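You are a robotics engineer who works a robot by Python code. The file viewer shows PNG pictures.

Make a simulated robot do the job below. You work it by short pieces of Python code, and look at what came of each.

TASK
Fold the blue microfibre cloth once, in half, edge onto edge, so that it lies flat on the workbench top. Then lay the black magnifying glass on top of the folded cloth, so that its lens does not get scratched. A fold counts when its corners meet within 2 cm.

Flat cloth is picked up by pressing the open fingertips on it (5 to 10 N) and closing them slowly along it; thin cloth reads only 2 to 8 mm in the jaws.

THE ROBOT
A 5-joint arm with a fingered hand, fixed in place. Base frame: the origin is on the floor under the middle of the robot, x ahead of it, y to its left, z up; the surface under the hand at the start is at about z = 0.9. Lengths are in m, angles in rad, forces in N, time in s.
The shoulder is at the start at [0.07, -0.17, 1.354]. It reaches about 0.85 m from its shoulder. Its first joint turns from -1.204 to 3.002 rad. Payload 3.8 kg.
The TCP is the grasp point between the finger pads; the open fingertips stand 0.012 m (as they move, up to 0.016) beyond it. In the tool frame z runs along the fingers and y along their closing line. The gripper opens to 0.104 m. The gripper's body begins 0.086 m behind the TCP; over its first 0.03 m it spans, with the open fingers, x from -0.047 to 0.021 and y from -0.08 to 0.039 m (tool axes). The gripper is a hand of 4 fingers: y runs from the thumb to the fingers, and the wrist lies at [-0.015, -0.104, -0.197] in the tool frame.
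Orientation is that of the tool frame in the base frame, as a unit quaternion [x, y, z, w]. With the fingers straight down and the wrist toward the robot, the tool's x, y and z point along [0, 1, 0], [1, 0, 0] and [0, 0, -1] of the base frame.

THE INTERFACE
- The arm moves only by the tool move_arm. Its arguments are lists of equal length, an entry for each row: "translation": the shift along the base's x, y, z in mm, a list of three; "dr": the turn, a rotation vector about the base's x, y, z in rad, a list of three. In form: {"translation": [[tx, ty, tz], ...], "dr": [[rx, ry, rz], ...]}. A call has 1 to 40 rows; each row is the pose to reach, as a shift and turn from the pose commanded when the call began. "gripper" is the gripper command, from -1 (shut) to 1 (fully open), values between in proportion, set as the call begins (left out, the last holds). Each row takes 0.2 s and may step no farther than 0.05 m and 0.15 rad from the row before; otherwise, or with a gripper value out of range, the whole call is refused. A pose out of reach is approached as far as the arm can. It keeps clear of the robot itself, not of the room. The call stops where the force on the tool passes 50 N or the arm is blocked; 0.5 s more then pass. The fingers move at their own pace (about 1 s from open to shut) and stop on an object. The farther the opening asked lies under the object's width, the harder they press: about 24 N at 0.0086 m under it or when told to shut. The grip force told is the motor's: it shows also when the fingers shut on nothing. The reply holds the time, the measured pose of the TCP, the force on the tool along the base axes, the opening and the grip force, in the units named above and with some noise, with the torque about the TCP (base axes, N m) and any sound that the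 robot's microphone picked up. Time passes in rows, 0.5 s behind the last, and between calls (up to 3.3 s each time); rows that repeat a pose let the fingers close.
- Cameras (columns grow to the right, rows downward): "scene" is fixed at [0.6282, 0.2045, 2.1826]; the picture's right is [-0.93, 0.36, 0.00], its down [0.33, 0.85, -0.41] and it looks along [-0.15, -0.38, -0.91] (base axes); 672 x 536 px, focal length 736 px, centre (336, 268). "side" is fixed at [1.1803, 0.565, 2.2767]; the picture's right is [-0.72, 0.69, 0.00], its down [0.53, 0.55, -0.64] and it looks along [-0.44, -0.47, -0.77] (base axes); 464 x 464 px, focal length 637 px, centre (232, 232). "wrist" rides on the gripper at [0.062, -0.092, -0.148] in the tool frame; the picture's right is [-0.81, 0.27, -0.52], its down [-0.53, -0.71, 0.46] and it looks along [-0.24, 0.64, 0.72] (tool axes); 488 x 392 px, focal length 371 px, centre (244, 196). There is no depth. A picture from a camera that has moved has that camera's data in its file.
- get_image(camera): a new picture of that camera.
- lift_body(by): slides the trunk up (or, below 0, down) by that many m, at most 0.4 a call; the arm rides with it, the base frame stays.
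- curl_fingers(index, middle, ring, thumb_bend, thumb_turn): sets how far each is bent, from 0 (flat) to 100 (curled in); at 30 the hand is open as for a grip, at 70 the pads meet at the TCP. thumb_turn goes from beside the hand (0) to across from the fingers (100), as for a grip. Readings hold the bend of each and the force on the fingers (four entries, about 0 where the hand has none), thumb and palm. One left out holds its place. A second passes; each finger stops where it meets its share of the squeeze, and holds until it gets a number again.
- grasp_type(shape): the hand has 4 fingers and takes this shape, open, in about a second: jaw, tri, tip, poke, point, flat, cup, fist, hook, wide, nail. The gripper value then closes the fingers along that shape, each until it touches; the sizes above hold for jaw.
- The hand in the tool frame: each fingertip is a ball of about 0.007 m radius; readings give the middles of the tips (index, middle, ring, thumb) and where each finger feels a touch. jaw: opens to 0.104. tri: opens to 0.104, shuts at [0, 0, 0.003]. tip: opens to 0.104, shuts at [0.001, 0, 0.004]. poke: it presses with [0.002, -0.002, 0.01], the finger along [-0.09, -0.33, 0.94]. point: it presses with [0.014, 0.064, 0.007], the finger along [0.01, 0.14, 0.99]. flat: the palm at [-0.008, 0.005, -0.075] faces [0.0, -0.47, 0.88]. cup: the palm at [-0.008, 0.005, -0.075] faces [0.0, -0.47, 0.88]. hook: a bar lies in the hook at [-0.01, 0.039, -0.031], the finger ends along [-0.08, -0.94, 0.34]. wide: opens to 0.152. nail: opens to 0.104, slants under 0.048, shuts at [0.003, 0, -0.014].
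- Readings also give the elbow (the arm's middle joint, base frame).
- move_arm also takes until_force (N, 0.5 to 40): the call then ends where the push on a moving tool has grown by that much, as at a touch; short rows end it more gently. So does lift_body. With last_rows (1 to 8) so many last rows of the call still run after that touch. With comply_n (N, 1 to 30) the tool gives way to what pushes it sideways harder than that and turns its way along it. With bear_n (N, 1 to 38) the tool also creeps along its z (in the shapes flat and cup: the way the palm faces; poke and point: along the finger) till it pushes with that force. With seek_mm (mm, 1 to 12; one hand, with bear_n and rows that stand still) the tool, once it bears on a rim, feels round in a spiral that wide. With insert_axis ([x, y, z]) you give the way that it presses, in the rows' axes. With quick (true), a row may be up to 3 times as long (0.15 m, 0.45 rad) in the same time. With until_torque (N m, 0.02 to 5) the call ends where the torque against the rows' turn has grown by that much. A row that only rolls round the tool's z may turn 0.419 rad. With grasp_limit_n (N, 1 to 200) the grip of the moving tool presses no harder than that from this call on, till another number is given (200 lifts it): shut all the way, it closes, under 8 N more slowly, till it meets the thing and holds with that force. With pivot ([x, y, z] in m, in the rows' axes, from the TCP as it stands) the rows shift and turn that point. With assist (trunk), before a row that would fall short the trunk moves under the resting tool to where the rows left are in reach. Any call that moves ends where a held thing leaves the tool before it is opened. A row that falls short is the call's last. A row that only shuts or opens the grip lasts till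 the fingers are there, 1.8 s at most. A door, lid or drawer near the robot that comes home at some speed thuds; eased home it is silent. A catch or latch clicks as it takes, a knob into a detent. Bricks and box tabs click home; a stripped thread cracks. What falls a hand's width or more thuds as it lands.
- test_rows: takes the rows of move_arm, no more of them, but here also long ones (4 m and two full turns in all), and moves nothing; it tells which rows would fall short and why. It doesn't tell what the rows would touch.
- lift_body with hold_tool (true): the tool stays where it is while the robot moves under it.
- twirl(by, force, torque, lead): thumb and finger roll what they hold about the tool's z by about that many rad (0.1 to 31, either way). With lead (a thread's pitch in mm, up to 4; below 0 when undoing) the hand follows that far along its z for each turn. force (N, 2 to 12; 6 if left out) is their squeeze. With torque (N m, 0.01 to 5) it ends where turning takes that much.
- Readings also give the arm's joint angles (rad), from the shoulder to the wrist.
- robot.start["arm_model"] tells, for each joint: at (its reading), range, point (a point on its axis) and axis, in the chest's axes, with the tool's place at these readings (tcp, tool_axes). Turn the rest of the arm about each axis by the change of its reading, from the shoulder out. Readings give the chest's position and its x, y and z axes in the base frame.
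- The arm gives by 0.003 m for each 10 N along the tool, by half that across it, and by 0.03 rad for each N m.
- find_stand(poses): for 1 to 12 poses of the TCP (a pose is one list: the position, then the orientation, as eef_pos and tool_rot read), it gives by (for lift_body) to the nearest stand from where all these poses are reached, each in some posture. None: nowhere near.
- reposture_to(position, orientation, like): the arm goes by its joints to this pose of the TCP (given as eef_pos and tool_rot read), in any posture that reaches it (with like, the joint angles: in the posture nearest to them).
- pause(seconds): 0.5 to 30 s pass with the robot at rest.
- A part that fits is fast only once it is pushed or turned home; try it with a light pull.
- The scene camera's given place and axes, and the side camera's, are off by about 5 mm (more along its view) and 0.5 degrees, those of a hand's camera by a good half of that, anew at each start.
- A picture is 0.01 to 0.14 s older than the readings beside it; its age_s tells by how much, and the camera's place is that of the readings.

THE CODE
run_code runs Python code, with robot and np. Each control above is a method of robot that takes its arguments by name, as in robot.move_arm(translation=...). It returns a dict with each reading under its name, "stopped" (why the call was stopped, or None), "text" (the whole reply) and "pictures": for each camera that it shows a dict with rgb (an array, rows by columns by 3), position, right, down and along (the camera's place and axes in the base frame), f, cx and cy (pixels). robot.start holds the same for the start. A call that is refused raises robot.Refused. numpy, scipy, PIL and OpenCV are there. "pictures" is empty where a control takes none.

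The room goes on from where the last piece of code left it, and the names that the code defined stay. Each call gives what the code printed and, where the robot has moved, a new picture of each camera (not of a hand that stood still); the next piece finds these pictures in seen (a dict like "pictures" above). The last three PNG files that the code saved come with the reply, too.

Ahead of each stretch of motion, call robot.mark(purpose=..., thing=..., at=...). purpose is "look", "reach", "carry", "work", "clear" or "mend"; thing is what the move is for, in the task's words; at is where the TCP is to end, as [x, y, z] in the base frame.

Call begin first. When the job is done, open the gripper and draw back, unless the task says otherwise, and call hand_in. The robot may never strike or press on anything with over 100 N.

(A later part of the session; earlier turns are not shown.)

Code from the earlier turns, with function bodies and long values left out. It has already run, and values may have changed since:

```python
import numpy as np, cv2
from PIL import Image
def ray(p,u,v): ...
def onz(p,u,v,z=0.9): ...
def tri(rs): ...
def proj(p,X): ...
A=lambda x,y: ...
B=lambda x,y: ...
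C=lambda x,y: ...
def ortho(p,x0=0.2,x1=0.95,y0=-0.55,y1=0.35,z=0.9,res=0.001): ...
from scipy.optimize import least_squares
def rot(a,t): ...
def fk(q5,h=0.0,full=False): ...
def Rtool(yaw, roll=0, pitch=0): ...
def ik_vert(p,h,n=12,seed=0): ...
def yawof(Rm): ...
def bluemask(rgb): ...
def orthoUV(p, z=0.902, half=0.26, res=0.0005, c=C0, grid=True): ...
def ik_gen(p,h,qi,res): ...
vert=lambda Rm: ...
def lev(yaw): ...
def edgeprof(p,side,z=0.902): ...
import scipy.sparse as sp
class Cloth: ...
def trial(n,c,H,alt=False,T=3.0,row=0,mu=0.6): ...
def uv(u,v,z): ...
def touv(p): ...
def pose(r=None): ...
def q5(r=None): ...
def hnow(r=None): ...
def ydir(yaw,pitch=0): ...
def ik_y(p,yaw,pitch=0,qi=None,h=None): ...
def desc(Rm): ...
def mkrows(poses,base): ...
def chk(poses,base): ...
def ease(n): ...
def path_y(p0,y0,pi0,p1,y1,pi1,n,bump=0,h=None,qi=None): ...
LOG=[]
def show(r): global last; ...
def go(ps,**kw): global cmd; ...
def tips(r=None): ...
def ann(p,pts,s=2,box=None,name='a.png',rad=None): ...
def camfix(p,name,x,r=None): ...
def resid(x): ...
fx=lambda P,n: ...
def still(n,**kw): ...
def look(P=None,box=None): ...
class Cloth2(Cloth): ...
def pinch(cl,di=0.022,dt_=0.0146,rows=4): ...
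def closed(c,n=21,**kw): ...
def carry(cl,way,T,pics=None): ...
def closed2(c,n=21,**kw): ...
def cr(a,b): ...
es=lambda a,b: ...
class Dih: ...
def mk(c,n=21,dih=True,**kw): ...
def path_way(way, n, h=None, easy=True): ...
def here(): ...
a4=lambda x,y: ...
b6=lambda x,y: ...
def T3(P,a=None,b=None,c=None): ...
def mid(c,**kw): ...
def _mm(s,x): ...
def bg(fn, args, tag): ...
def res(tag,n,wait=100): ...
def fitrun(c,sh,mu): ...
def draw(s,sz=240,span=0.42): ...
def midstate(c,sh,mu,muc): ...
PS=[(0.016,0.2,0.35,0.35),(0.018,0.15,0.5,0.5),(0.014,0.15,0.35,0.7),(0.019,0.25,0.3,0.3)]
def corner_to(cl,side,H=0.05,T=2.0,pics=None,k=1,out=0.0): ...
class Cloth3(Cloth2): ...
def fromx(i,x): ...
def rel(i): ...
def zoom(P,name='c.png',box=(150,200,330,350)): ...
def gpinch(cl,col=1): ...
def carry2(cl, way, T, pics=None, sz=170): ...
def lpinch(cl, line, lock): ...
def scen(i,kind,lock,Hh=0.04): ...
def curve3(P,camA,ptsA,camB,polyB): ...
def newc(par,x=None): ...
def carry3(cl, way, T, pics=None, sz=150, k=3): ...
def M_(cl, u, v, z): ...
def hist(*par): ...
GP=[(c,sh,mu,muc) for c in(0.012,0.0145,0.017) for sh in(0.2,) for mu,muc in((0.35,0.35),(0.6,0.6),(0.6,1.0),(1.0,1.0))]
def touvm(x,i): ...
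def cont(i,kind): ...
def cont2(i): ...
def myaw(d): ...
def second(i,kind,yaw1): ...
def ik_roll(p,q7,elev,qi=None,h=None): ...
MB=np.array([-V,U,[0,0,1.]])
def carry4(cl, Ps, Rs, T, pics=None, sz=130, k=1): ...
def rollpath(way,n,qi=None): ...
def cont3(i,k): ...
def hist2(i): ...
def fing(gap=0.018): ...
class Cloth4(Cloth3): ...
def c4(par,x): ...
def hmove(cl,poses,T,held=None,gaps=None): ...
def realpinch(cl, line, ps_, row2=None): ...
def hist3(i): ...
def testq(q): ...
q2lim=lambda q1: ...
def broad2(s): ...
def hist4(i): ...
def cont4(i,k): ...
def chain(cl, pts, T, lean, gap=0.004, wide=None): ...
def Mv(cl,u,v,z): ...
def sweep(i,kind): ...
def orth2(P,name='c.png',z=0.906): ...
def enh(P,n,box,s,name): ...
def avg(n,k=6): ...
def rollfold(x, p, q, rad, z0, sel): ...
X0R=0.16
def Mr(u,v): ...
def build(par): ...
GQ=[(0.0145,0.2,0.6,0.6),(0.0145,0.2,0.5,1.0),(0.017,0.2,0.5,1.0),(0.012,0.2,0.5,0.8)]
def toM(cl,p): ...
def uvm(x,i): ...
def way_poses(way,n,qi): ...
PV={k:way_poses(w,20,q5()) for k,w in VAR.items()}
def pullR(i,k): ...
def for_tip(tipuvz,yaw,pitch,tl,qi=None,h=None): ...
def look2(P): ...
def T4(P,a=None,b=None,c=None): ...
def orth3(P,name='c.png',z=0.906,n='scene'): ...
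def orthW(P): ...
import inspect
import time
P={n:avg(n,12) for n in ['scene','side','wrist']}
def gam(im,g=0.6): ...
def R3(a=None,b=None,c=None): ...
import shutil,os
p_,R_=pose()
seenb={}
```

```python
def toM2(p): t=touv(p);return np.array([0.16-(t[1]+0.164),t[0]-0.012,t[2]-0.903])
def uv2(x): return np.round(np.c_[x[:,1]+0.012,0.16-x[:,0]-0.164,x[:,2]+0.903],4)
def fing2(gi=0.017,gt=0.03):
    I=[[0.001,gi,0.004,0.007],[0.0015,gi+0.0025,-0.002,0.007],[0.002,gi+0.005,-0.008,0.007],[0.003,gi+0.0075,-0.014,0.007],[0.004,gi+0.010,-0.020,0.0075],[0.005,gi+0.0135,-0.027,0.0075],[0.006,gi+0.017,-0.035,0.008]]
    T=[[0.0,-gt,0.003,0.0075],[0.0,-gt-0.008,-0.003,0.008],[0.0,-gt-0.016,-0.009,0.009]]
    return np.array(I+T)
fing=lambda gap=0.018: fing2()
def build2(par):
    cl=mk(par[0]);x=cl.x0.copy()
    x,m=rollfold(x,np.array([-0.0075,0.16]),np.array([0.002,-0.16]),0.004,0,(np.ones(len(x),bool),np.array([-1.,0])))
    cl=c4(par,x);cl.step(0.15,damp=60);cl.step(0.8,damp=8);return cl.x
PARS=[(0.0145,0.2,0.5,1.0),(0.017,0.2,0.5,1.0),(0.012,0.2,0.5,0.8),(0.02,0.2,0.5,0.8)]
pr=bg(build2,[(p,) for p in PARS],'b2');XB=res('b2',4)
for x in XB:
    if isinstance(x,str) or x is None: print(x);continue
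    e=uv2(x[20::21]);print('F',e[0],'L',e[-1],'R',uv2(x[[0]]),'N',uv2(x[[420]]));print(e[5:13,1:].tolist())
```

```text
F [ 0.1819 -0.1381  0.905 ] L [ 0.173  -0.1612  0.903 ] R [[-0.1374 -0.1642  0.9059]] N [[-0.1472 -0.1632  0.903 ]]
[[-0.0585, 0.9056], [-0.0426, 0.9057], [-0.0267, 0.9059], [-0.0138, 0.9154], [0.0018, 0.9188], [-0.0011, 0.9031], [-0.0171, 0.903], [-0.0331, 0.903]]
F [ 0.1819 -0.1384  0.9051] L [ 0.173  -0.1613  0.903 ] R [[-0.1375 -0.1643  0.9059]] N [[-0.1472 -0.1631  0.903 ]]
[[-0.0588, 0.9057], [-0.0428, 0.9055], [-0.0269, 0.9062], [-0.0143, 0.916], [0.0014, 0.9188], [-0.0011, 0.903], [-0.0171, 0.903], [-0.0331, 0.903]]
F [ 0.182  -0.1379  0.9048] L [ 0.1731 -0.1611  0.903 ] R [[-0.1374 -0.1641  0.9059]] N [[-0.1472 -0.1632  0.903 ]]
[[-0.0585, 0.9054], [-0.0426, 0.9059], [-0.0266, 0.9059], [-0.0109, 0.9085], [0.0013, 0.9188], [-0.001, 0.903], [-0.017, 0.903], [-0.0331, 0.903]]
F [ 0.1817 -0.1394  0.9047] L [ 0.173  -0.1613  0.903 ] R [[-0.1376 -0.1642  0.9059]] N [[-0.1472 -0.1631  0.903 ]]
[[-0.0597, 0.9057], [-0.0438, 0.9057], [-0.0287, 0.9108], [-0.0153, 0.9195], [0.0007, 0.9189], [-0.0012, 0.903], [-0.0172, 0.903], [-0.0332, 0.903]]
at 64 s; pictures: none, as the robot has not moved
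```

```python
def build2(par):
    cl=mk(par[0]);x=cl.x0.copy()
    x,m=rollfold(x,np.array([-0.0035,0.16]),np.array([-0.0035,-0.16]),0.004,0,(np.ones(len(x),bool),np.array([-1.,0])))
    cl=c4(par,x);cl.step(0.15,damp=60);cl.step(0.8,damp=8);return cl.x
pr=bg(build2,[(p,) for p in PARS],'b3');XB=res('b3',4)
for x in XB:
    e=uv2(x[20::21]);print('F',e[0],'L',e[-1],'R',uv2(x[[0]]),'N',uv2(x[[420]]));print(e[6:12,1:].tolist())
for uvz in [(0.19,-0.02,0.9125),(0.16,-0.02,0.9125),(0.16,-0.08,0.9125),(0.16,-0.135,0.9125),(0.17,-0.15,0.9125)]:
    for yaw,pit in [(45,-27),(30,-27),(15,-27),(0,-27),(30,-35),(15,-35),(0,-35),(-15,-30)]:
        p,Rm=for_tip(uvz,yaw,pit,[0.001,0.017,0.004]);q,Rm,e=ik_y(p,yaw,pit)
        print(uvz,yaw,pit,desc(Rm),np.round(q,2),'err %.4f'%e,'marg %.2f'%(q[1]-q2lim(q[0])))
```

```text
F [ 0.172  -0.1518  0.9059] L [ 0.172  -0.1626  0.903 ] R [[-0.148  -0.1518  0.9059]] N [[-0.148  -0.1626  0.903 ]]
[[-0.0558, 0.9059], [-0.0398, 0.9059], [-0.0243, 0.9098], [-0.01, 0.9171], [-0.0025, 0.903], [-0.0186, 0.903]]
F [ 0.1721 -0.1521  0.9059] L [ 0.172  -0.1626  0.903 ] R [[-0.1481 -0.1521  0.9059]] N [[-0.148  -0.1626  0.903 ]]
[[-0.0561, 0.9059], [-0.0401, 0.906], [-0.0256, 0.9126], [-0.0102, 0.917], [-0.0025, 0.903], [-0.0185, 0.903]]
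F [ 0.172  -0.1515  0.9059] L [ 0.172  -0.1625  0.903 ] R [[-0.148  -0.1515  0.9059]] N [[-0.148  -0.1625  0.903 ]]
[[-0.0555, 0.9059], [-0.0395, 0.9059], [-0.0235, 0.906], [-0.0113, 0.9163], [-0.0025, 0.903], [-0.0185, 0.903]]
F [ 0.1721 -0.1525  0.9059] L [ 0.172  -0.1625  0.903 ] R [[-0.1481 -0.1525  0.9059]] N [[-0.148  -0.1625  0.903 ]]
[[-0.0566, 0.9058], [-0.0408, 0.9088], [-0.0264, 0.9156], [-0.0105, 0.9171], [-0.0024, 0.9033], [-0.0185, 0.903]]
(0.19, -0.02, 0.9125) 45 -27 yaw 46.0 pitch -21.7 roll -8.5 [ 1.18 -0.18  0.13 -1.03 -0.72] err 0.0427 marg 0.15
(0.19, -0.02, 0.9125) 30 -27 yaw 30.2 pitch -21.8 roll -2.5 [ 1.17 -0.17  0.16 -1.08 -0.4 ] err 0.0462 marg 0.16
(0.19, -0.02, 0.9125) 15 -27 yaw 14.4 pitch -22.3 roll 2.5 [ 1.16 -0.16  0.19 -1.1  -0.09] err 0.0439 marg 0.17
(0.19, -0.02, 0.9125) 0 -27 yaw -1.0 pitch -23.1 roll 7.2 [ 1.14 -0.15  0.21 -1.09  0.21] err 0.0369 marg 0.17
(0.19, -0.02, 0.9125) 30 -35 yaw 29.9 pitch -26.7 roll -0.2 [ 1.19 -0.17  0.16 -1.18 -0.37] err 0.0716 marg 0.16
(0.19, -0.02, 0.9125) 15 -35 yaw 13.9 pitch -27.5 roll 3.3 [ 1.17 -0.16  0.19 -1.2  -0.07] err 0.0681 marg 0.17
(0.19, -0.02, 0.9125) 0 -35 yaw -1.8 pitch -28.3 roll 6.4 [ 1.16 -0.15  0.21 -1.2   0.23] err 0.0611 marg 0.17
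(0.19, -0.02, 0.9125) -15 -30 yaw -16.5 pitch -26.1 roll 11.2 [ 1.13 -0.15  0.23 -1.12  0.52] err 0.0348 marg 0.18
(0.16, -0.02, 0.9125) 45 -27 yaw 45.5 pitch -24.0 roll -7.2 [ 1.18 -0.16  0.13 -1.07 -0.72] err 0.0239 marg 0.17
(0.16, -0.02, 0.9125) 30 -27 yaw 30.1 pitch -23.9 roll -2.3 [ 1.17 -0.15  0.16 -1.11 -0.42] err 0.0269 marg 0.18
(0.16, -0.02, 0.9125) 15 -27 yaw 14.7 pitch -24.3 roll 1.8 [ 1.16 -0.14  0.18 -1.13 -0.12] err 0.0249 marg 0.19
(0.16, -0.02, 0.9125) 0 -27 yaw -0.5 pitch -25.0 roll 5.7 [ 1.14 -0.13  0.2  -1.13  0.17] err 0.0189 marg 0.20
(0.16, -0.02, 0.9125) 30 -35 yaw 29.9 pitch -28.9 roll 0.1 [ 1.18 -0.14  0.16 -1.22 -0.39] err 0.0526 marg 0.18
(0.16, -0.02, 0.9125) 15 -35 yaw 14.3 pitch -29.5 roll 2.7 [ 1.17 -0.14  0.19 -1.23 -0.1 ] err 0.0494 marg 0.19
(0.16, -0.02, 0.9125) 0 -35 yaw -1.1 pitch -30.2 roll 5.0 [ 1.15 -0.13  0.2  -1.23  0.18] err 0.0433 marg 0.20
(0.16, -0.02, 0.9125) -15 -30 yaw -15.7 pitch -27.9 roll 8.7 [ 1.13 -0.12  0.22 -1.16  0.46] err 0.0185 marg 0.20
(0.16, -0.08, 0.9125) 45 -27 yaw 45.0 pitch -26.3 roll -1.5 [ 1.17 -0.22  0.12 -1.14 -0.6 ] err 0.0053 marg 0.10
(0.16, -0.08, 0.9125) 30 -27 yaw 30.0 pitch -26.5 roll 1.8 [ 1.15 -0.21  0.16 -1.16 -0.32] err 0.0040 marg 0.12
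(0.16, -0.08, 0.9125) 15 -27 yaw 15.0 pitch -27.0 roll 5.4 [ 1.08 -0.2   0.31 -1.23 -0.04] err 0.0000 marg 0.13
(0.16, -0.08, 0.9125) 0 -27 yaw -0.0 pitch -27.0 roll 9.8 [ 0.94 -0.19  0.59 -1.34  0.23] err 0.0000 marg 0.14
(0.16, -0.08, 0.9125) 30 -35 yaw 29.6 pitch -31.6 roll 3.9 [ 1.16 -0.21  0.16 -1.26 -0.29] err 0.0294 marg 0.12
(0.16, -0.08, 0.9125) 15 -35 yaw 14.5 pitch -32.4 roll 5.4 [ 1.15 -0.2   0.19 -1.27 -0.02] err 0.0236 marg 0.13
(0.16, -0.08, 0.9125) 0 -35 yaw -0.5 pitch -33.2 roll 6.8 [ 1.13 -0.19  0.22 -1.27  0.25] err 0.0157 marg 0.13
(0.16, -0.08, 0.9125) -15 -30 yaw -15.0 pitch -30.0 roll 12.6 [ 0.91 -0.18  0.66 -1.38  0.52] err 0.0000 marg 0.14
(0.16, -0.135, 0.9125) 45 -27 yaw 45.0 pitch -27.0 roll 5.2 [ 0.96 -0.27  0.54 -1.41 -0.52] err 0.0000 marg 0.05
(0.16, -0.135, 0.9125) 30 -27 yaw 30.0 pitch -27.0 roll 8.0 [ 0.9  -0.26  0.66 -1.44 -0.25] err 0.0000 marg 0.06
(0.16, -0.135, 0.9125) 15 -27 yaw 15.0 pitch -27.0 roll 11.2 [ 0.82 -0.25  0.8  -1.47  0.02] err 0.0000 marg 0.05
(0.16, -0.135, 0.9125) 0 -27 yaw -0.0 pitch -27.0 roll 15.4 [ 0.73 -0.25  0.95 -1.48  0.29] err 0.0000 marg 0.04
(0.16, -0.135, 0.9125) 30 -35 yaw 29.8 pitch -33.9 roll 7.0 [ 1.14 -0.27  0.16 -1.29 -0.2 ] err 0.0098 marg 0.06
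(0.16, -0.135, 0.9125) 15 -35 yaw 14.9 pitch -34.8 roll 7.9 [ 1.12 -0.26  0.2  -1.3   0.05] err 0.0019 marg 0.07
(0.16, -0.135, 0.9125) 0 -35 yaw -0.0 pitch -35.0 roll 11.2 [ 0.93 -0.25  0.59 -1.46  0.31] err 0.0000 marg 0.08
(0.16, -0.135, 0.9125) -15 -30 yaw -15.0 pitch -30.0 roll 19.3 [ 0.68 -0.24  1.04 -1.49  0.58] err 0.0000 marg 0.03
(0.17, -0.15, 0.9125) 45 -27 yaw 45.0 pitch -27.0 roll 6.0 [ 0.98 -0.3   0.48 -1.38 -0.49] err 0.0000 marg 0.03
(0.17, -0.15, 0.9125) 30 -27 yaw 30.0 pitch -27.0 roll 9.0 [ 0.91 -0.29  0.63 -1.42 -0.22] err 0.0000 marg 0.04
(0.17, -0.15, 0.9125) 15 -27 yaw 15.0 pitch -27.0 roll 12.5 [ 0.82 -0.28  0.79 -1.45  0.04] err 0.0000 marg 0.03
(0.17, -0.15, 0.9125) 0 -27 yaw -0.0 pitch -27.0 roll 17.1 [ 0.72 -0.27  0.96 -1.47  0.32] err 0.0000 marg 0.01
(0.17, -0.15, 0.9125) 30 -35 yaw 29.7 pitch -33.7 roll 7.8 [ 1.14 -0.29  0.17 -1.29 -0.17] err 0.0115 marg 0.03
(0.17, -0.15, 0.9125) 15 -35 yaw 14.9 pitch -34.7 roll 8.8 [ 1.12 -0.28  0.21 -1.29  0.08] err 0.0029 marg 0.04
(0.17, -0.15, 0.9125) 0 -35 yaw -0.0 pitch -35.0 roll 12.5 [ 0.93 -0.27  0.59 -1.45  0.34] err 0.0000 marg 0.06
(0.17, -0.15, 0.9125) -15 -30 yaw -15.0 pitch -30.0 roll 21.5 [ 0.66 -0.27  1.06 -1.48  0.61] err 0.0000 marg -0.00
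at 64 s; pictures: none, as the robot has not moved
```

```python
for h in [-0.05,-0.1]:
  for uvz in [(0.19,-0.018,0.9125),(0.16,-0.08,0.9125),(0.16,-0.135,0.9125),(0.17,-0.15,0.9125)]:
    for yaw,pit in [(45,-30),(25,-30),(25,-40),(5,-35)]:
        p,Rm=for_tip(uvz,yaw,pit,[0.001,0.017,0.004],h=h);q,Rm,e=ik_y(p,yaw,pit,h=h)
        print(h,uvz,desc(Rm),np.round(q,2),'err %.4f'%e,'marg %.2f'%(q[1]-q2lim(q[0])))
def Rof(yaw,pitch,roll):
    y=ydir(yaw,pitch);x0=np.cross(y,[0,0,-1.]);x0/=np.linalg.norm(x0);z0=np.cross(x0,y)
    f=lambda a:np.c_[x0*np.cos(a)-z0*np.sin(a),y,x0*np.sin(a)+z0*np.cos(a)]
    a=least_squares(lambda a:np.degrees(np.arctan2(f(a[0])[2,0],-f(a[0])[2,2]))-roll,[0.]).x[0];return f(a)
print(desc(Rof(25,-30,8)),np.linalg.det(Rof(25,-30,8)))
```

```text
-0.05 (0.19, -0.018, 0.9125) yaw 45.9 pitch -24.5 roll -6.7 [ 1.27 -0.18  0.12 -1.16 -0.69] err 0.0428 marg 0.14
-0.05 (0.19, -0.018, 0.9125) yaw 24.8 pitch -24.9 roll -0.3 [ 1.25 -0.17  0.17 -1.22 -0.28] err 0.0449 marg 0.16
-0.05 (0.19, -0.018, 0.9125) yaw 24.2 pitch -31.2 roll 1.8 [ 1.26 -0.17  0.17 -1.34 -0.25] err 0.0769 marg 0.16
-0.05 (0.19, -0.018, 0.9125) yaw 3.7 pitch -29.0 roll 4.6 [ 1.24 -0.16  0.2  -1.3   0.13] err 0.0541 marg 0.17
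-0.05 (0.16, -0.08, 0.9125) yaw 45.0 pitch -29.5 roll -0.0 [ 1.26 -0.23  0.11 -1.27 -0.57] err 0.0038 marg 0.09
-0.05 (0.16, -0.08, 0.9125) yaw 25.0 pitch -30.0 roll 3.1 [ 1.23 -0.21  0.17 -1.3  -0.21] err 0.0003 marg 0.11
-0.05 (0.16, -0.08, 0.9125) yaw 24.4 pitch -36.3 roll 4.9 [ 1.24 -0.21  0.17 -1.42 -0.17] err 0.0322 marg 0.11
-0.05 (0.16, -0.08, 0.9125) yaw 4.8 pitch -34.1 roll 5.4 [ 1.21 -0.2   0.21 -1.37  0.16] err 0.0076 marg 0.12
-0.05 (0.16, -0.135, 0.9125) yaw 45.0 pitch -30.0 roll 6.8 [ 1.02 -0.28  0.58 -1.56 -0.48] err 0.0000 marg 0.04
-0.05 (0.16, -0.135, 0.9125) yaw 25.0 pitch -30.0 roll 9.5 [ 0.94 -0.27  0.75 -1.61 -0.13] err 0.0000 marg 0.06
-0.05 (0.16, -0.135, 0.9125) yaw 24.7 pitch -38.7 roll 7.2 [ 1.22 -0.28  0.18 -1.45 -0.09] err 0.0113 marg 0.05
-0.05 (0.16, -0.135, 0.9125) yaw 5.0 pitch -35.0 roll 11.2 [ 0.95 -0.26  0.73 -1.63  0.23] err 0.0000 marg 0.07
-0.05 (0.17, -0.15, 0.9125) yaw 45.0 pitch -30.0 roll 7.5 [ 1.04 -0.31  0.53 -1.54 -0.45] err 0.0000 marg 0.02
-0.05 (0.17, -0.15, 0.9125) yaw 25.0 pitch -30.0 roll 10.6 [ 0.94 -0.29  0.73 -1.6  -0.1 ] err 0.0000 marg 0.03
-0.05 (0.17, -0.15, 0.9125) yaw 24.6 pitch -38.6 roll 7.8 [ 1.21 -0.3   0.19 -1.45 -0.06] err 0.0128 marg 0.02
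-0.05 (0.17, -0.15, 0.9125) yaw 5.0 pitch -35.0 roll 12.4 [ 0.94 -0.28  0.73 -1.62  0.26] err 0.0000 marg 0.04
-0.1 (0.19, -0.018, 0.9125) yaw 45.7 pitch -25.6 roll -6.6 [ 1.35 -0.19  0.11 -1.25 -0.68] err 0.0342 marg 0.13
-0.1 (0.19, -0.018, 0.9125) yaw 24.9 pitch -25.8 roll -0.7 [ 1.33 -0.18  0.17 -1.31 -0.27] err 0.0365 marg 0.15
-0.1 (0.19, -0.018, 0.9125) yaw 24.4 pitch -32.0 roll 1.4 [ 1.33 -0.18  0.17 -1.43 -0.24] err 0.0689 marg 0.15
-0.1 (0.19, -0.018, 0.9125) yaw 3.9 pitch -29.7 roll 3.8 [ 1.31 -0.16  0.21 -1.39  0.12] err 0.0465 marg 0.16
-0.1 (0.16, -0.08, 0.9125) yaw 45.0 pitch -30.0 roll 1.5 [ 1.2  -0.23  0.41 -1.53 -0.56] err 0.0000 marg 0.09
-0.1 (0.16, -0.08, 0.9125) yaw 25.0 pitch -30.0 roll 4.5 [ 1.14 -0.22  0.54 -1.58 -0.2 ] err 0.0000 marg 0.11
-0.1 (0.16, -0.08, 0.9125) yaw 24.6 pitch -37.3 roll 4.1 [ 1.32 -0.22  0.17 -1.51 -0.17] err 0.0237 marg 0.10
-0.1 (0.16, -0.08, 0.9125) yaw 5.0 pitch -35.0 roll 4.8 [ 1.26 -0.21  0.28 -1.51  0.16] err 0.0000 marg 0.12
-0.1 (0.16, -0.135, 0.9125) yaw 45.0 pitch -30.0 roll 7.0 [ 1.04 -0.29  0.73 -1.73 -0.47] err 0.0000 marg 0.03
-0.1 (0.16, -0.135, 0.9125) yaw 25.0 pitch -30.0 roll 9.6 [ 0.97 -0.28  0.87 -1.76 -0.12] err 0.0000 marg 0.04
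-0.1 (0.16, -0.135, 0.9125) yaw 24.9 pitch -39.7 roll 6.1 [ 1.3  -0.29  0.18 -1.55 -0.09] err 0.0026 marg 0.04
-0.1 (0.16, -0.135, 0.9125) yaw 5.0 pitch -35.0 roll 11.3 [ 0.97 -0.27  0.86 -1.78  0.25] err 0.0000 marg 0.06
-0.1 (0.17, -0.15, 0.9125) yaw 45.0 pitch -30.0 roll 7.8 [ 1.05 -0.32  0.7  -1.71 -0.43] err 0.0000 marg 0.01
-0.1 (0.17, -0.15, 0.9125) yaw 25.0 pitch -30.0 roll 10.7 [ 0.97 -0.31  0.85 -1.74 -0.09] err 0.0000 marg 0.02
-0.1 (0.17, -0.15, 0.9125) yaw 24.9 pitch -39.5 roll 6.5 [ 1.29 -0.32  0.19 -1.55 -0.06] err 0.0042 marg 0.01
-0.1 (0.17, -0.15, 0.9125) yaw 5.0 pitch -35.0 roll 12.5 [ 0.96 -0.29  0.86 -1.77  0.28] err 0.0000 marg 0.03
yaw 25.0 pitch -30.0 roll 8.0 1.0000000000000004
at 64 s; pictures: none, as the robot has not moved
```

```python
def hmove2(cl,way,T,held=None):
    # way: (tip uvz, yaw,pitch,roll,gt)
    Cs=[];Hs=[]
    for (u_,v_,z_,yaw,pit,rol,gt) in way:
        Rm=Rof(yaw,pit,rol);F_=fing2(0.012,gt);p=uv(u_,v_,z_)-Rm@F_[0,:3]
        Cs.append(toM2(p)+F_[:,:3]@(MB@Rm).T)
        if held is not None: Hs.append(toM2(p)+held@(MB@Rm).T)
    Cs=np.array(Cs);m=len(Cs)-1;Hs=np.array(Hs)
    def hand(t):
        j=min(m-1,int(t*m));a=t*m-j
        return Cs[j]+(Cs[j+1]-Cs[j])*a,(None if held is None else Hs[j]+(Hs[j+1]-Hs[j])*a)
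    cl.step(T,hand);return Cs[-1]
def plough(i,muf,v0,uin,zs):
    cl=c4(PARS[i],XB[i]);cl.muf=muf;out=[]
    seq=[([(0.187,v0,0.9112,25,-20,0,0.05),(0.170,v0,0.9112,25,-20,0,0.05),(uin,v0,zs,25,-20,0,0.05)],0.8),
         ([(uin,v0,zs,25,-20,0,0.05),(uin,-0.05,zs,25,-24,1,0.05)],0.6),
         ([(uin,-0.05,zs,25,-24,1,0.05),(uin,-0.09,zs,25,-27,3,0.05)],0.7),
         ([(uin,-0.09,zs,25,-27,3,0.05),(uin,-0.135,zs,25,-30,8,0.05)],0.8),
         ([(uin,-0.135,zs,25,-30,8,0.05),(uin+0.01,-0.19,zs,25,-30,8,0.05)],1.0)]
    for w,T in seq:
        Cc=hmove2(cl,w,T);out.append((cl.x.copy(),Cc))
    cl.step(0.3);out.append((cl.x.copy(),Cc));return out
ARG=[(i,muf,v0,0.157,0.913) for i in [1,3] for muf in [1.0,1.6] for v0 in [-0.016]]
t=time.time();pr=bg(plough,ARG,'pl1');O=res('pl1',len(ARG),110);print(time.time()-t,[type(o) for o in O])
CL=mk(0.017)
def view3(x,Cc,sz=(260,200)):
    # oblique view from the left end
    Rv=np.array([[1,0,0],[0,0.55,-0.83],[0,0.83,0.55]]);W,H=sz
    Pp=lambda x:np.c_[W/2+((x-[0.09,0.13,0])@Rv[0])*1050,H*0.6+((x-[0.09,0.13,0])@Rv[1])*1050]
    im=np.full((H,W,3),235,np.uint8);X=x[CL.T];nn=np.cross(X[:,1]-X[:,0],X[:,2]-X[:,0]);nn/=np.linalg.norm(nn,axis=1)[:,None]
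    items=[(X[i].mean(0)@Rv[2]+(0.008 if CL.x0[CL.T[i],0].mean()<0 else -0.01),0,i) for i in range(len(X))]+([(c@Rv[2]+0.004,1,k) for k,c in enumerate(Cc)] if Cc is not None else [])
    for d,ty,i in sorted(items):
        if ty==0:
            s_=nn[i]@Rv[2];b=0.35+0.65*abs(nn[i]@np.array([0.5,0.2,0.84]));col=(np.array([60,100,230]) if s_>0 else np.array([240,160,40]))*b
            cv2.fillConvexPoly(im,(Pp(X[i])*16).astype(np.int32),col.tolist(),shift=4)
        else:
            a=Pp(Cc[[i]])[0];cv2.circle(im,(int(a[0]),int(a[1])),7,(200,200,200),-1);cv2.circle(im,(int(a[0]),int(a[1])),7,(50,50,50),1)
    cv2.polylines(im,[(Pp(x[20::21])*16).astype(np.int32)],False,(0,0,0),1,cv2.LINE_AA,4)
    return im
def sheet(O,name='a.png'):
    Image.fromarray(np.vstack([np.hstack([view3(*s) for s in o]) for o in O if isinstance(o,list)])).save(name)
    for o in O:
        if isinstance(o,list): x=o[-1][0];print('F-L',np.round(uv2(x[[20]])-uv2(x[[440]]),3),'R-N',np.round(uv2(x[[0]])-uv2(x[[420]]),3),'L',uv2(x[[440]]),'zmax %.3f'%x[:,2].max())
        else: print(o)
sheet(O)
```

```text
23.018075466156006 [<class 'list'>, <class 'list'>, <class 'list'>, <class 'list'>]
F-L [[-0.     0.01   0.003]] R-N [[-0.     0.01   0.003]] L [[ 0.172  -0.1625  0.903 ]] zmax 0.014
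F-L [[-0.     0.01   0.003]] R-N [[-0.     0.01   0.003]] L [[ 0.172  -0.1625  0.903 ]] zmax 0.014
F-L [[-0.     0.009  0.003]] R-N [[-0.     0.01   0.003]] L [[ 0.1721 -0.1622  0.903 ]] zmax 0.016
F-L [[-0.     0.009  0.003]] R-N [[-0.     0.01   0.003]] L [[ 0.1721 -0.1622  0.903 ]] zmax 0.016
at 64 s; pictures: a.png
```

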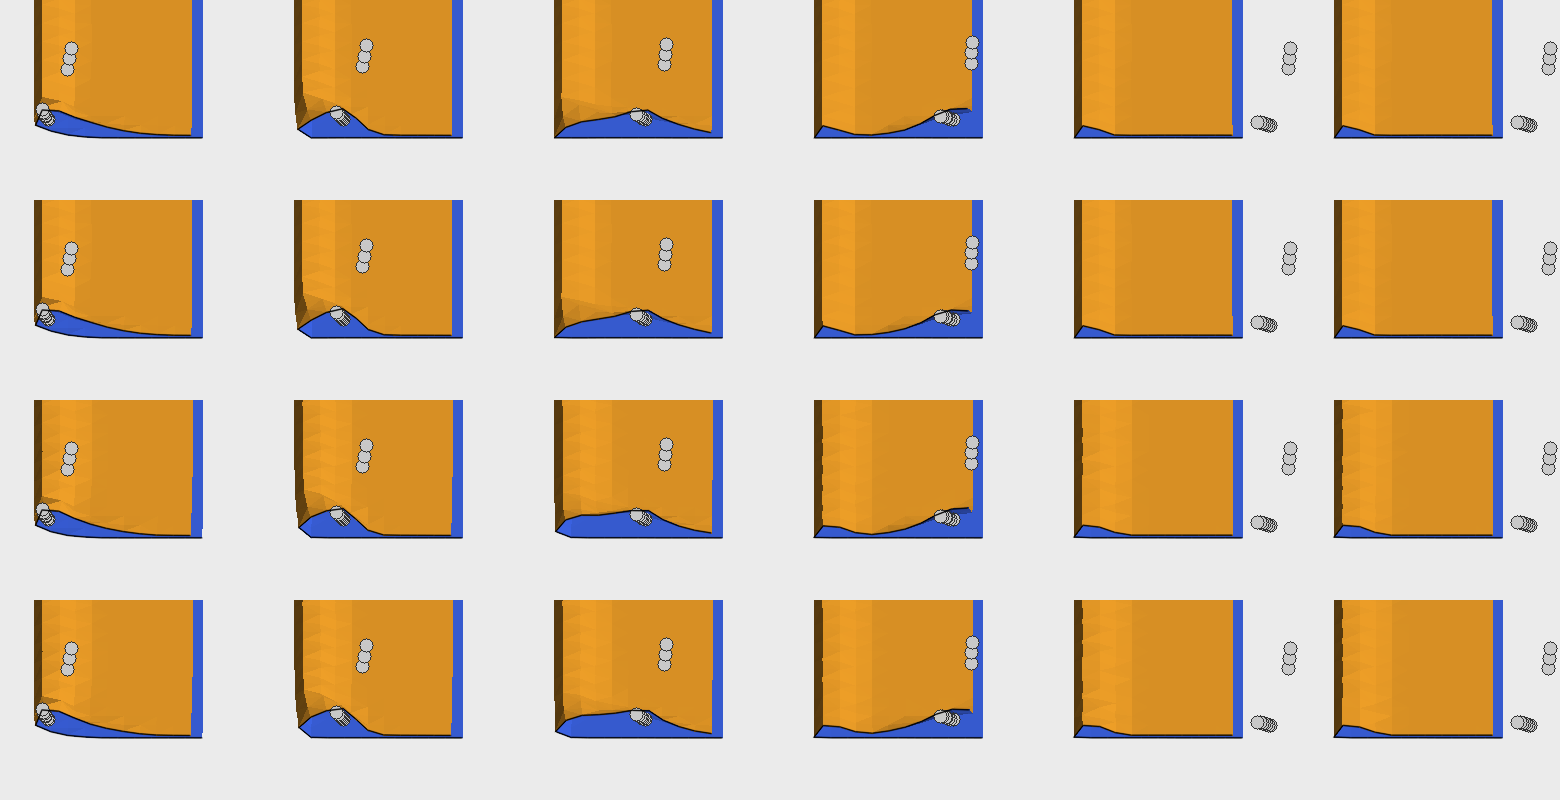

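```python
class Cloth5(Cloth4):
    def step(s,T,hand=None,damp=4.):
        if not hasattr(s,'Sm'): s.prep()
        if not hasattr(s,'fs'): s.fs=np.zeros((s.Sm.shape[0],3))
        dt=s.dt;N=max(1,int(T/dt));Gf=None;rad=fing2()[:,3]+0.0015
        if hand: Cc,_=hand(0)
        for it in range(N):
            if hand: Cn,hp=hand((it+1)/N);Cv=(Cn-Cc)/dt
            if it%16==0:
                s.broad()
                if hand:
                    Xs=s.Sm@s.x;dd=np.linalg.norm(Xs[:,None]-Cc[None],axis=2)-rad;kk=dd.argmin(1);ii=np.where(dd.min(1)<0.003)[0];kk=kk[ii]
                    if len(ii): Gf=s.Sm[ii];Gft=Gf.T.tocsr()
                    else: Gf=None
            d=s.D@s.x;l=np.sqrt(es(d,d));d/=l[:,None];dv=es(s.D@s.v,d)
            f=-(s.Dt@(d*(s.ke*(l-s.l+dt*0.3*dv))[:,None]))-s.Q@s.x
            if s.G is not None:
                w=s.G@s.v;wn=es(w,s.N);pen=s.th-es(s.G@s.x,s.N);fn=np.maximum(0,4*pen-0.01*wn)*(pen>0)
                w-=wn[:,None]*s.N;s.sl+=w*dt;ft=3*s.sl+0.006*w;sc_=np.minimum(1,s.muc*fn/(np.sqrt(es(ft,ft))+1e-12))[:,None];s.sl*=sc_
                f+=s.Gt@(s.N*fn[:,None]-ft*sc_)
            if Gf is not None:
                e=Gf@s.x-Cc[kk];le=np.sqrt(es(e,e));e/=le[:,None];fn=np.maximum(0,25*(rad[kk]-le));w=Gf@s.v-Cv[kk];w-=es(w,e)[:,None]*e
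                sl=s.fs[ii]+w*dt;sl-=es(sl,e)[:,None]*e;ft=25*sl+0.02*w;sc_=np.minimum(1,s.muf*fn/(np.sqrt(es(ft,ft))+1e-12))[:,None];s.fs[ii]=sl*sc_
                f+=Gft@(e*fn[:,None]-ft*sc_)
            v=s.v*(1-damp*dt)+f*(dt/s.m);v[:,2]-=9.81*dt
            j=np.maximum(0,-(s.x[:,2]/dt+v[:,2]));v[:,2]+=j
            vt=np.hypot(v[:,0],v[:,1])+1e-12;v[:,:2]*=np.maximum(0,1-s.mu*j/vt)[:,None]
            if hand:
                if hp is not None: v[s.ids]=(hp-s.x[s.ids])/dt
                Cc=Cn
            s.v=v;s.x=s.x+v*dt
    def prep(s):
        m=len(s.T);Cn=sp.csr_matrix((np.full(3*m,1/3),s.T.ravel(),np.arange(0,3*m+1,3)),(m,s.n**2));Dp=(abs(s.D)+s.D)/2;Dm=(abs(s.D)-s.D)/2
        A=sp.vstack([sp.eye(s.n**2),Cn]+[Dp*a+Dm*(1-a) for a in (0.25,0.5,0.75)]).tocsr();k=(A@s.x0)[:,1]>0.08;s.Sm=A[np.where(k)[0]]
def c5(par,x,muf): cl=c4(par,x);cl.__class__=Cloth5;cl.muf=muf;return cl
def plough(i,muf,v0,uin,zs):
    cl=c5(PARS[i],XB[i],muf);out=[]
    seq=[([(0.187,v0,0.9115,25,-20,0,0.05),(0.172,v0,0.9115,25,-20,0,0.05),(uin,v0,zs,25,-20,0,0.05)],0.8),
         ([(uin,v0,zs,25,-20,0,0.05),(uin,-0.05,zs,25,-24,1,0.05)],0.6),
         ([(uin,-0.05,zs,25,-24,1,0.05),(uin,-0.09,zs,25,-27,3,0.05)],0.7),
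         ([(uin,-0.09,zs,25,-27,3,0.05),(uin,-0.135,zs,25,-30,8,0.05)],0.8),
         ([(uin,-0.135,zs,25,-30,8,0.05),(uin+0.03,-0.19,zs,25,-30,8,0.05)],1.0)]
    for w,T in seq:
        Cc=hmove2(cl,w,T);out.append((cl.x.copy(),Cc))
    cl.step(0.3);out.append((cl.x.copy(),Cc));return out
ARG=[(i,muf,v0,0.157,0.914) for i in [0,3] for muf in [0.8,1.5] for v0 in [-0.016]]
t=time.time();pr=bg(plough,ARG,'pl2');O=res('pl2',len(ARG),110);print(time.time()-t);sheet(O)
```

```text
24.020867109298706
F-L [[-0.004  0.001  0.003]] R-N [[-0.004  0.012  0.003]] L [[ 0.1707 -0.1646  0.903 ]] zmax 0.015
F-L [[-0.001  0.004  0.003]] R-N [[0.002 0.011 0.003]] L [[ 0.1446 -0.2295  0.903 ]] zmax 0.014
F-L [[-0.005 -0.001  0.003]] R-N [[-0.005  0.011  0.003]] L [[ 0.172  -0.1626  0.903 ]] zmax 0.017
F-L [[-0.016 -0.018  0.   ]] R-N [[-0.011  0.014  0.001]] L [[ 0.1652 -0.1858  0.903 ]] zmax 0.019
at 64 s; pictures: a.png
```

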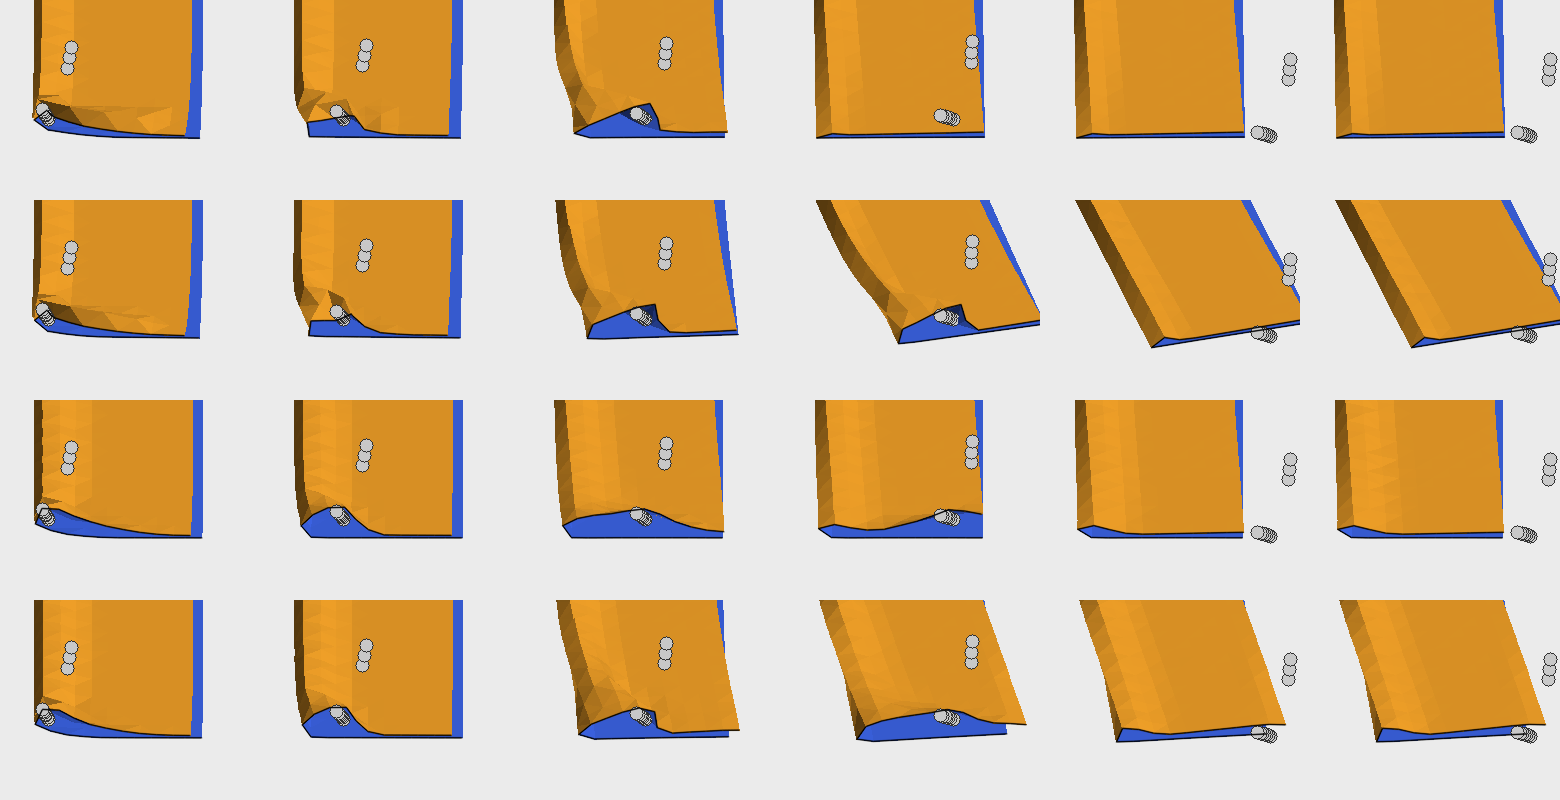

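```python
def plough2(i,muf,uin,zs,uend,zend,pit=-20):
    cl=c5(PARS[i],XB[i],muf);out=[];v0=-0.016
    W=lambda u_,v_,z_:(u_,v_,z_,25,np.interp(v_,[-0.135,-0.02],[pit-10,pit]),np.interp(v_,[-0.135,-0.02],[8,0]),0.05)
    L_=lambda v_:W(np.interp(v_,[-0.13,-0.04],[uend,uin]),v_,np.interp(v_,[-0.13,-0.04],[zend,zs]))
    seq=[([W(0.187,v0,0.9115),W(0.172,v0,0.9115),W(0.162,v0-0.002,0.913)],0.7),
         ([W(0.162,v0-0.002,0.913),W(uin,-0.026,(zs+0.913)/2),L_(-0.04)],0.6),
         ([L_(-0.04),L_(-0.07)],0.5),([L_(-0.07),L_(-0.10)],0.5),([L_(-0.10),L_(-0.135)],0.6)]
    for w,T in seq:
        Cc=hmove2(cl,w,T);out.append((cl.x.copy(),Cc))
    return out
VARS=[(0.150,0.914,0.155,0.914),(0.150,0.925,0.160,0.920),(0.145,0.935,0.160,0.92),(0.14,0.92,0.165,0.92)]
ARG=[(i,1.5,*v_) for v_ in VARS for i in [0,1]]
t=time.time();pr=bg(plough2,ARG,'pl3');O=res('pl3',len(ARG),110);print(time.time()-t);sheet(O)
```

```text
33.02005982398987
F-L [[-0.014 -0.012  0.006]] R-N [[-0.005  0.013  0.003]] L [[ 0.1696 -0.1704  0.903 ]] zmax 0.025
F-L [[-0.007 -0.009  0.002]] R-N [[-0.003  0.012  0.003]] L [[ 0.1658 -0.1844  0.903 ]] zmax 0.027
F-L [[0.    0.011 0.003]] R-N [[0.    0.011 0.003]] L [[ 0.1721 -0.1621  0.903 ]] zmax 0.014
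F-L [[0.    0.011 0.003]] R-N [[-0.     0.01   0.003]] L [[ 0.172  -0.1623  0.903 ]] zmax 0.014
F-L [[0.    0.012 0.003]] R-N [[0.    0.011 0.003]] L [[ 0.1722 -0.1619  0.903 ]] zmax 0.015
F-L [[0.    0.011 0.003]] R-N [[-0.     0.01   0.003]] L [[ 0.1721 -0.1619  0.903 ]] zmax 0.015
F-L [[-0.003  0.002  0.003]] R-N [[-0.001  0.011  0.003]] L [[ 0.1708 -0.1669  0.903 ]] zmax 0.026
F-L [[-0.006 -0.004  0.001]] R-N [[-0.002  0.011  0.003]] L [[ 0.1692 -0.171   0.903 ]] zmax 0.028
at 64 s; pictures: a.png
```

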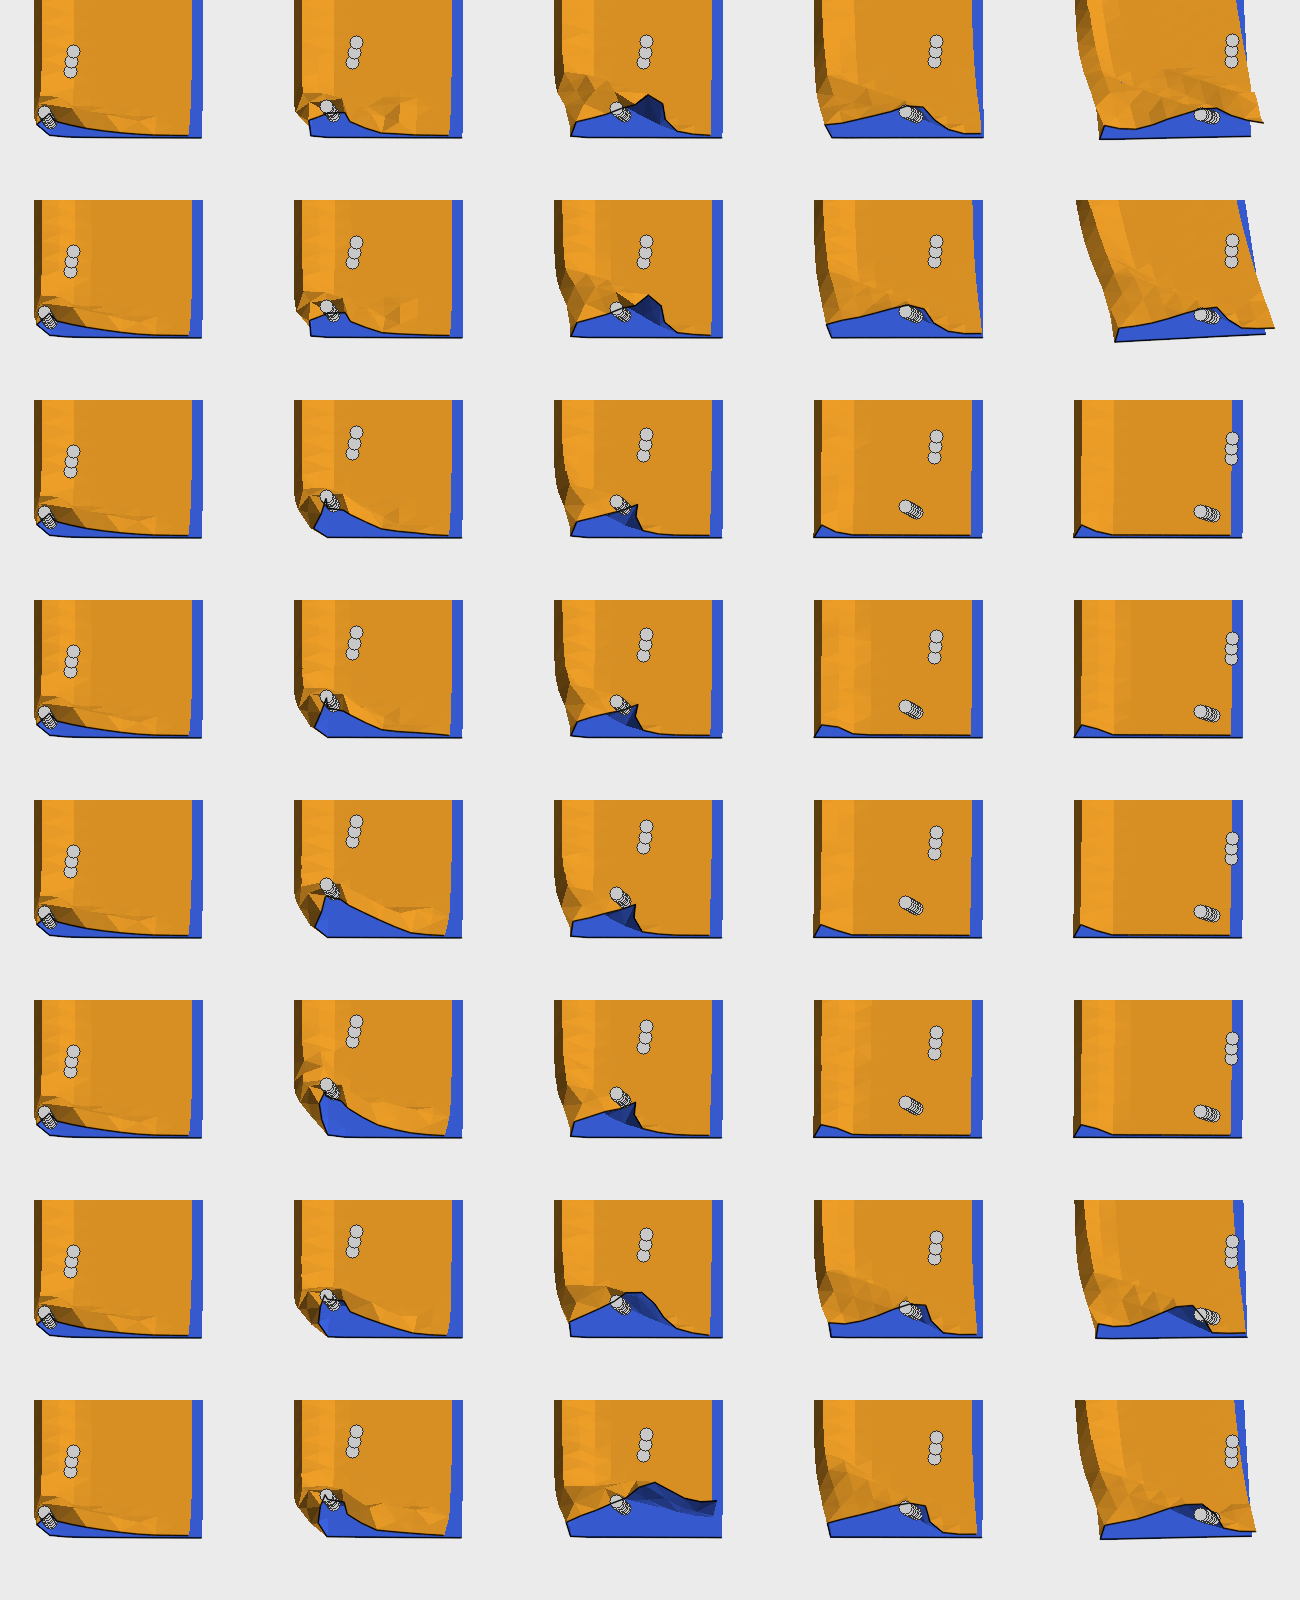

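```python
VARS=[(1.5,0.140,0.9135,0.158,0.9135,-42),(1.0,0.140,0.9135,0.158,0.9135,-42),(1.0,0.145,0.914,0.160,0.914,-22),(1.5,0.145,0.914,0.160,0.914,-22)]
ARG=[(i,*v_) for v_ in VARS for i in [0,3]]
t=time.time();pr=bg(plough2,ARG,'pl4');O=res('pl4',len(ARG),110);print(time.time()-t);sheet(O)
```

```text
42.03016471862793
F-L [[-0.004 -0.002  0.001]] R-N [[0.    0.011 0.003]] L [[ 0.1632 -0.1949  0.903 ]] zmax 0.023
F-L [[-0.005 -0.002  0.002]] R-N [[-0.003  0.011  0.003]] L [[ 0.1663 -0.1867  0.903 ]] zmax 0.022
F-L [[-0.004  0.009  0.005]] R-N [[-0.003  0.012  0.003]] L [[ 0.1712 -0.164   0.903 ]] zmax 0.022
F-L [[-0.005  0.009  0.023]] R-N [[-0.001  0.01   0.003]] L [[ 0.172  -0.1625  0.903 ]] zmax 0.024
F-L [[-0.008  0.011  0.025]] R-N [[-0.001  0.011  0.003]] L [[ 0.1717 -0.1632  0.903 ]] zmax 0.025
F-L [[-0.009  0.008  0.026]] R-N [[-0.001  0.01   0.003]] L [[ 0.1722 -0.1619  0.903 ]] zmax 0.026
F-L [[-0.005 -0.004  0.001]] R-N [[-0.001  0.011  0.003]] L [[ 0.1659 -0.1861  0.903 ]] zmax 0.027
F-L [[-0.003  0.001  0.003]] R-N [[0.001 0.011 0.003]] L [[ 0.1525 -0.2204  0.903 ]] zmax 0.030
at 64 s; pictures: a.png
```

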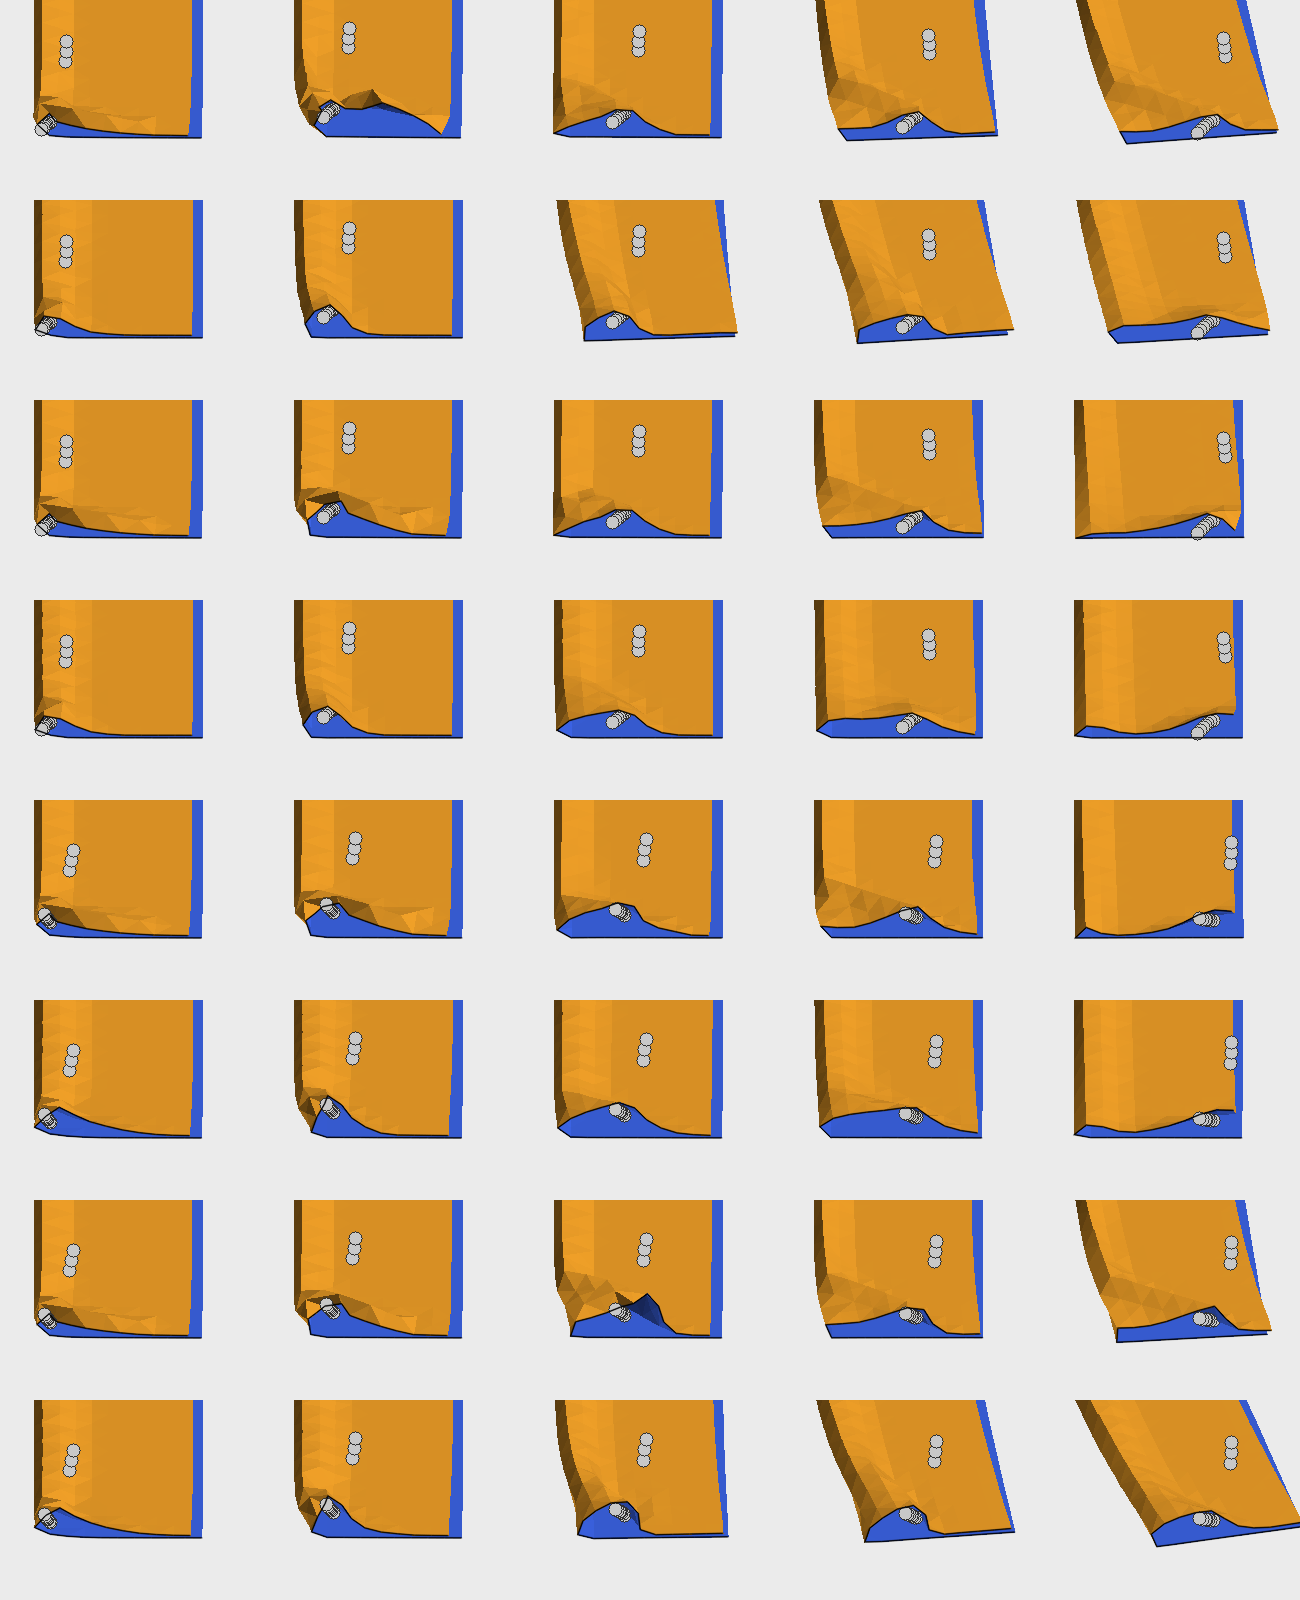

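```python
def match(A,B):
    A=np.array(A,float);B=np.array(B,float);ts=np.linspace(0,len(A)-1,200);Ai=np.c_[np.interp(ts,range(len(A)),A[:,0]),np.interp(ts,range(len(A)),A[:,1])]
    for b in B:
        c=[R3(tuple(a),tuple(b)) for a in Ai];k=np.argmin([max(e) for _,e in c]);print(b,c[k][0],c[k][1])
match([(84,335),(100,330),(150,345),(210,360),(250,388),(300,407),(365,426)],[(110,385),(160,372),(230,373),(290,388),(400,395)])
print('bottom');match([(82,345),(95,355),(200,415),(300,460),(390,497)],[(100,410),(125,432),(200,435),(300,437),(420,441)])
```

```text
[110. 385.] [ 0.1749 -0.0063  0.9171] [0.0, 0.0]
[160. 372.] [ 0.1726 -0.0154  0.9183] [0.0001, 0.0001]
[230. 373.] [ 0.1698 -0.0281  0.9134] [0.0, 0.0]
[290. 388.] [ 0.1709 -0.0391  0.9103] [0.0001, 0.0001]
[400. 395.] [ 0.1682 -0.0589  0.9038] [0.0005, 0.0005]
bottom
[100. 410.] [ 0.1766 -0.0045  0.9106] [0.0003, 0.0003]
[125. 432.] [ 0.1768 -0.0085  0.9032] [0.0001, 0.0001]
[200. 435.] [ 0.1781 -0.0226  0.9049] [0.0001, 0.0001]
[300. 437.] [ 0.1787 -0.0412  0.9059] [0.0, 0.0]
[420. 441.] [ 0.1779 -0.0633  0.904 ] [0.0001, 0.0001]
at 64 s; pictures: none, as the robot has not moved
```

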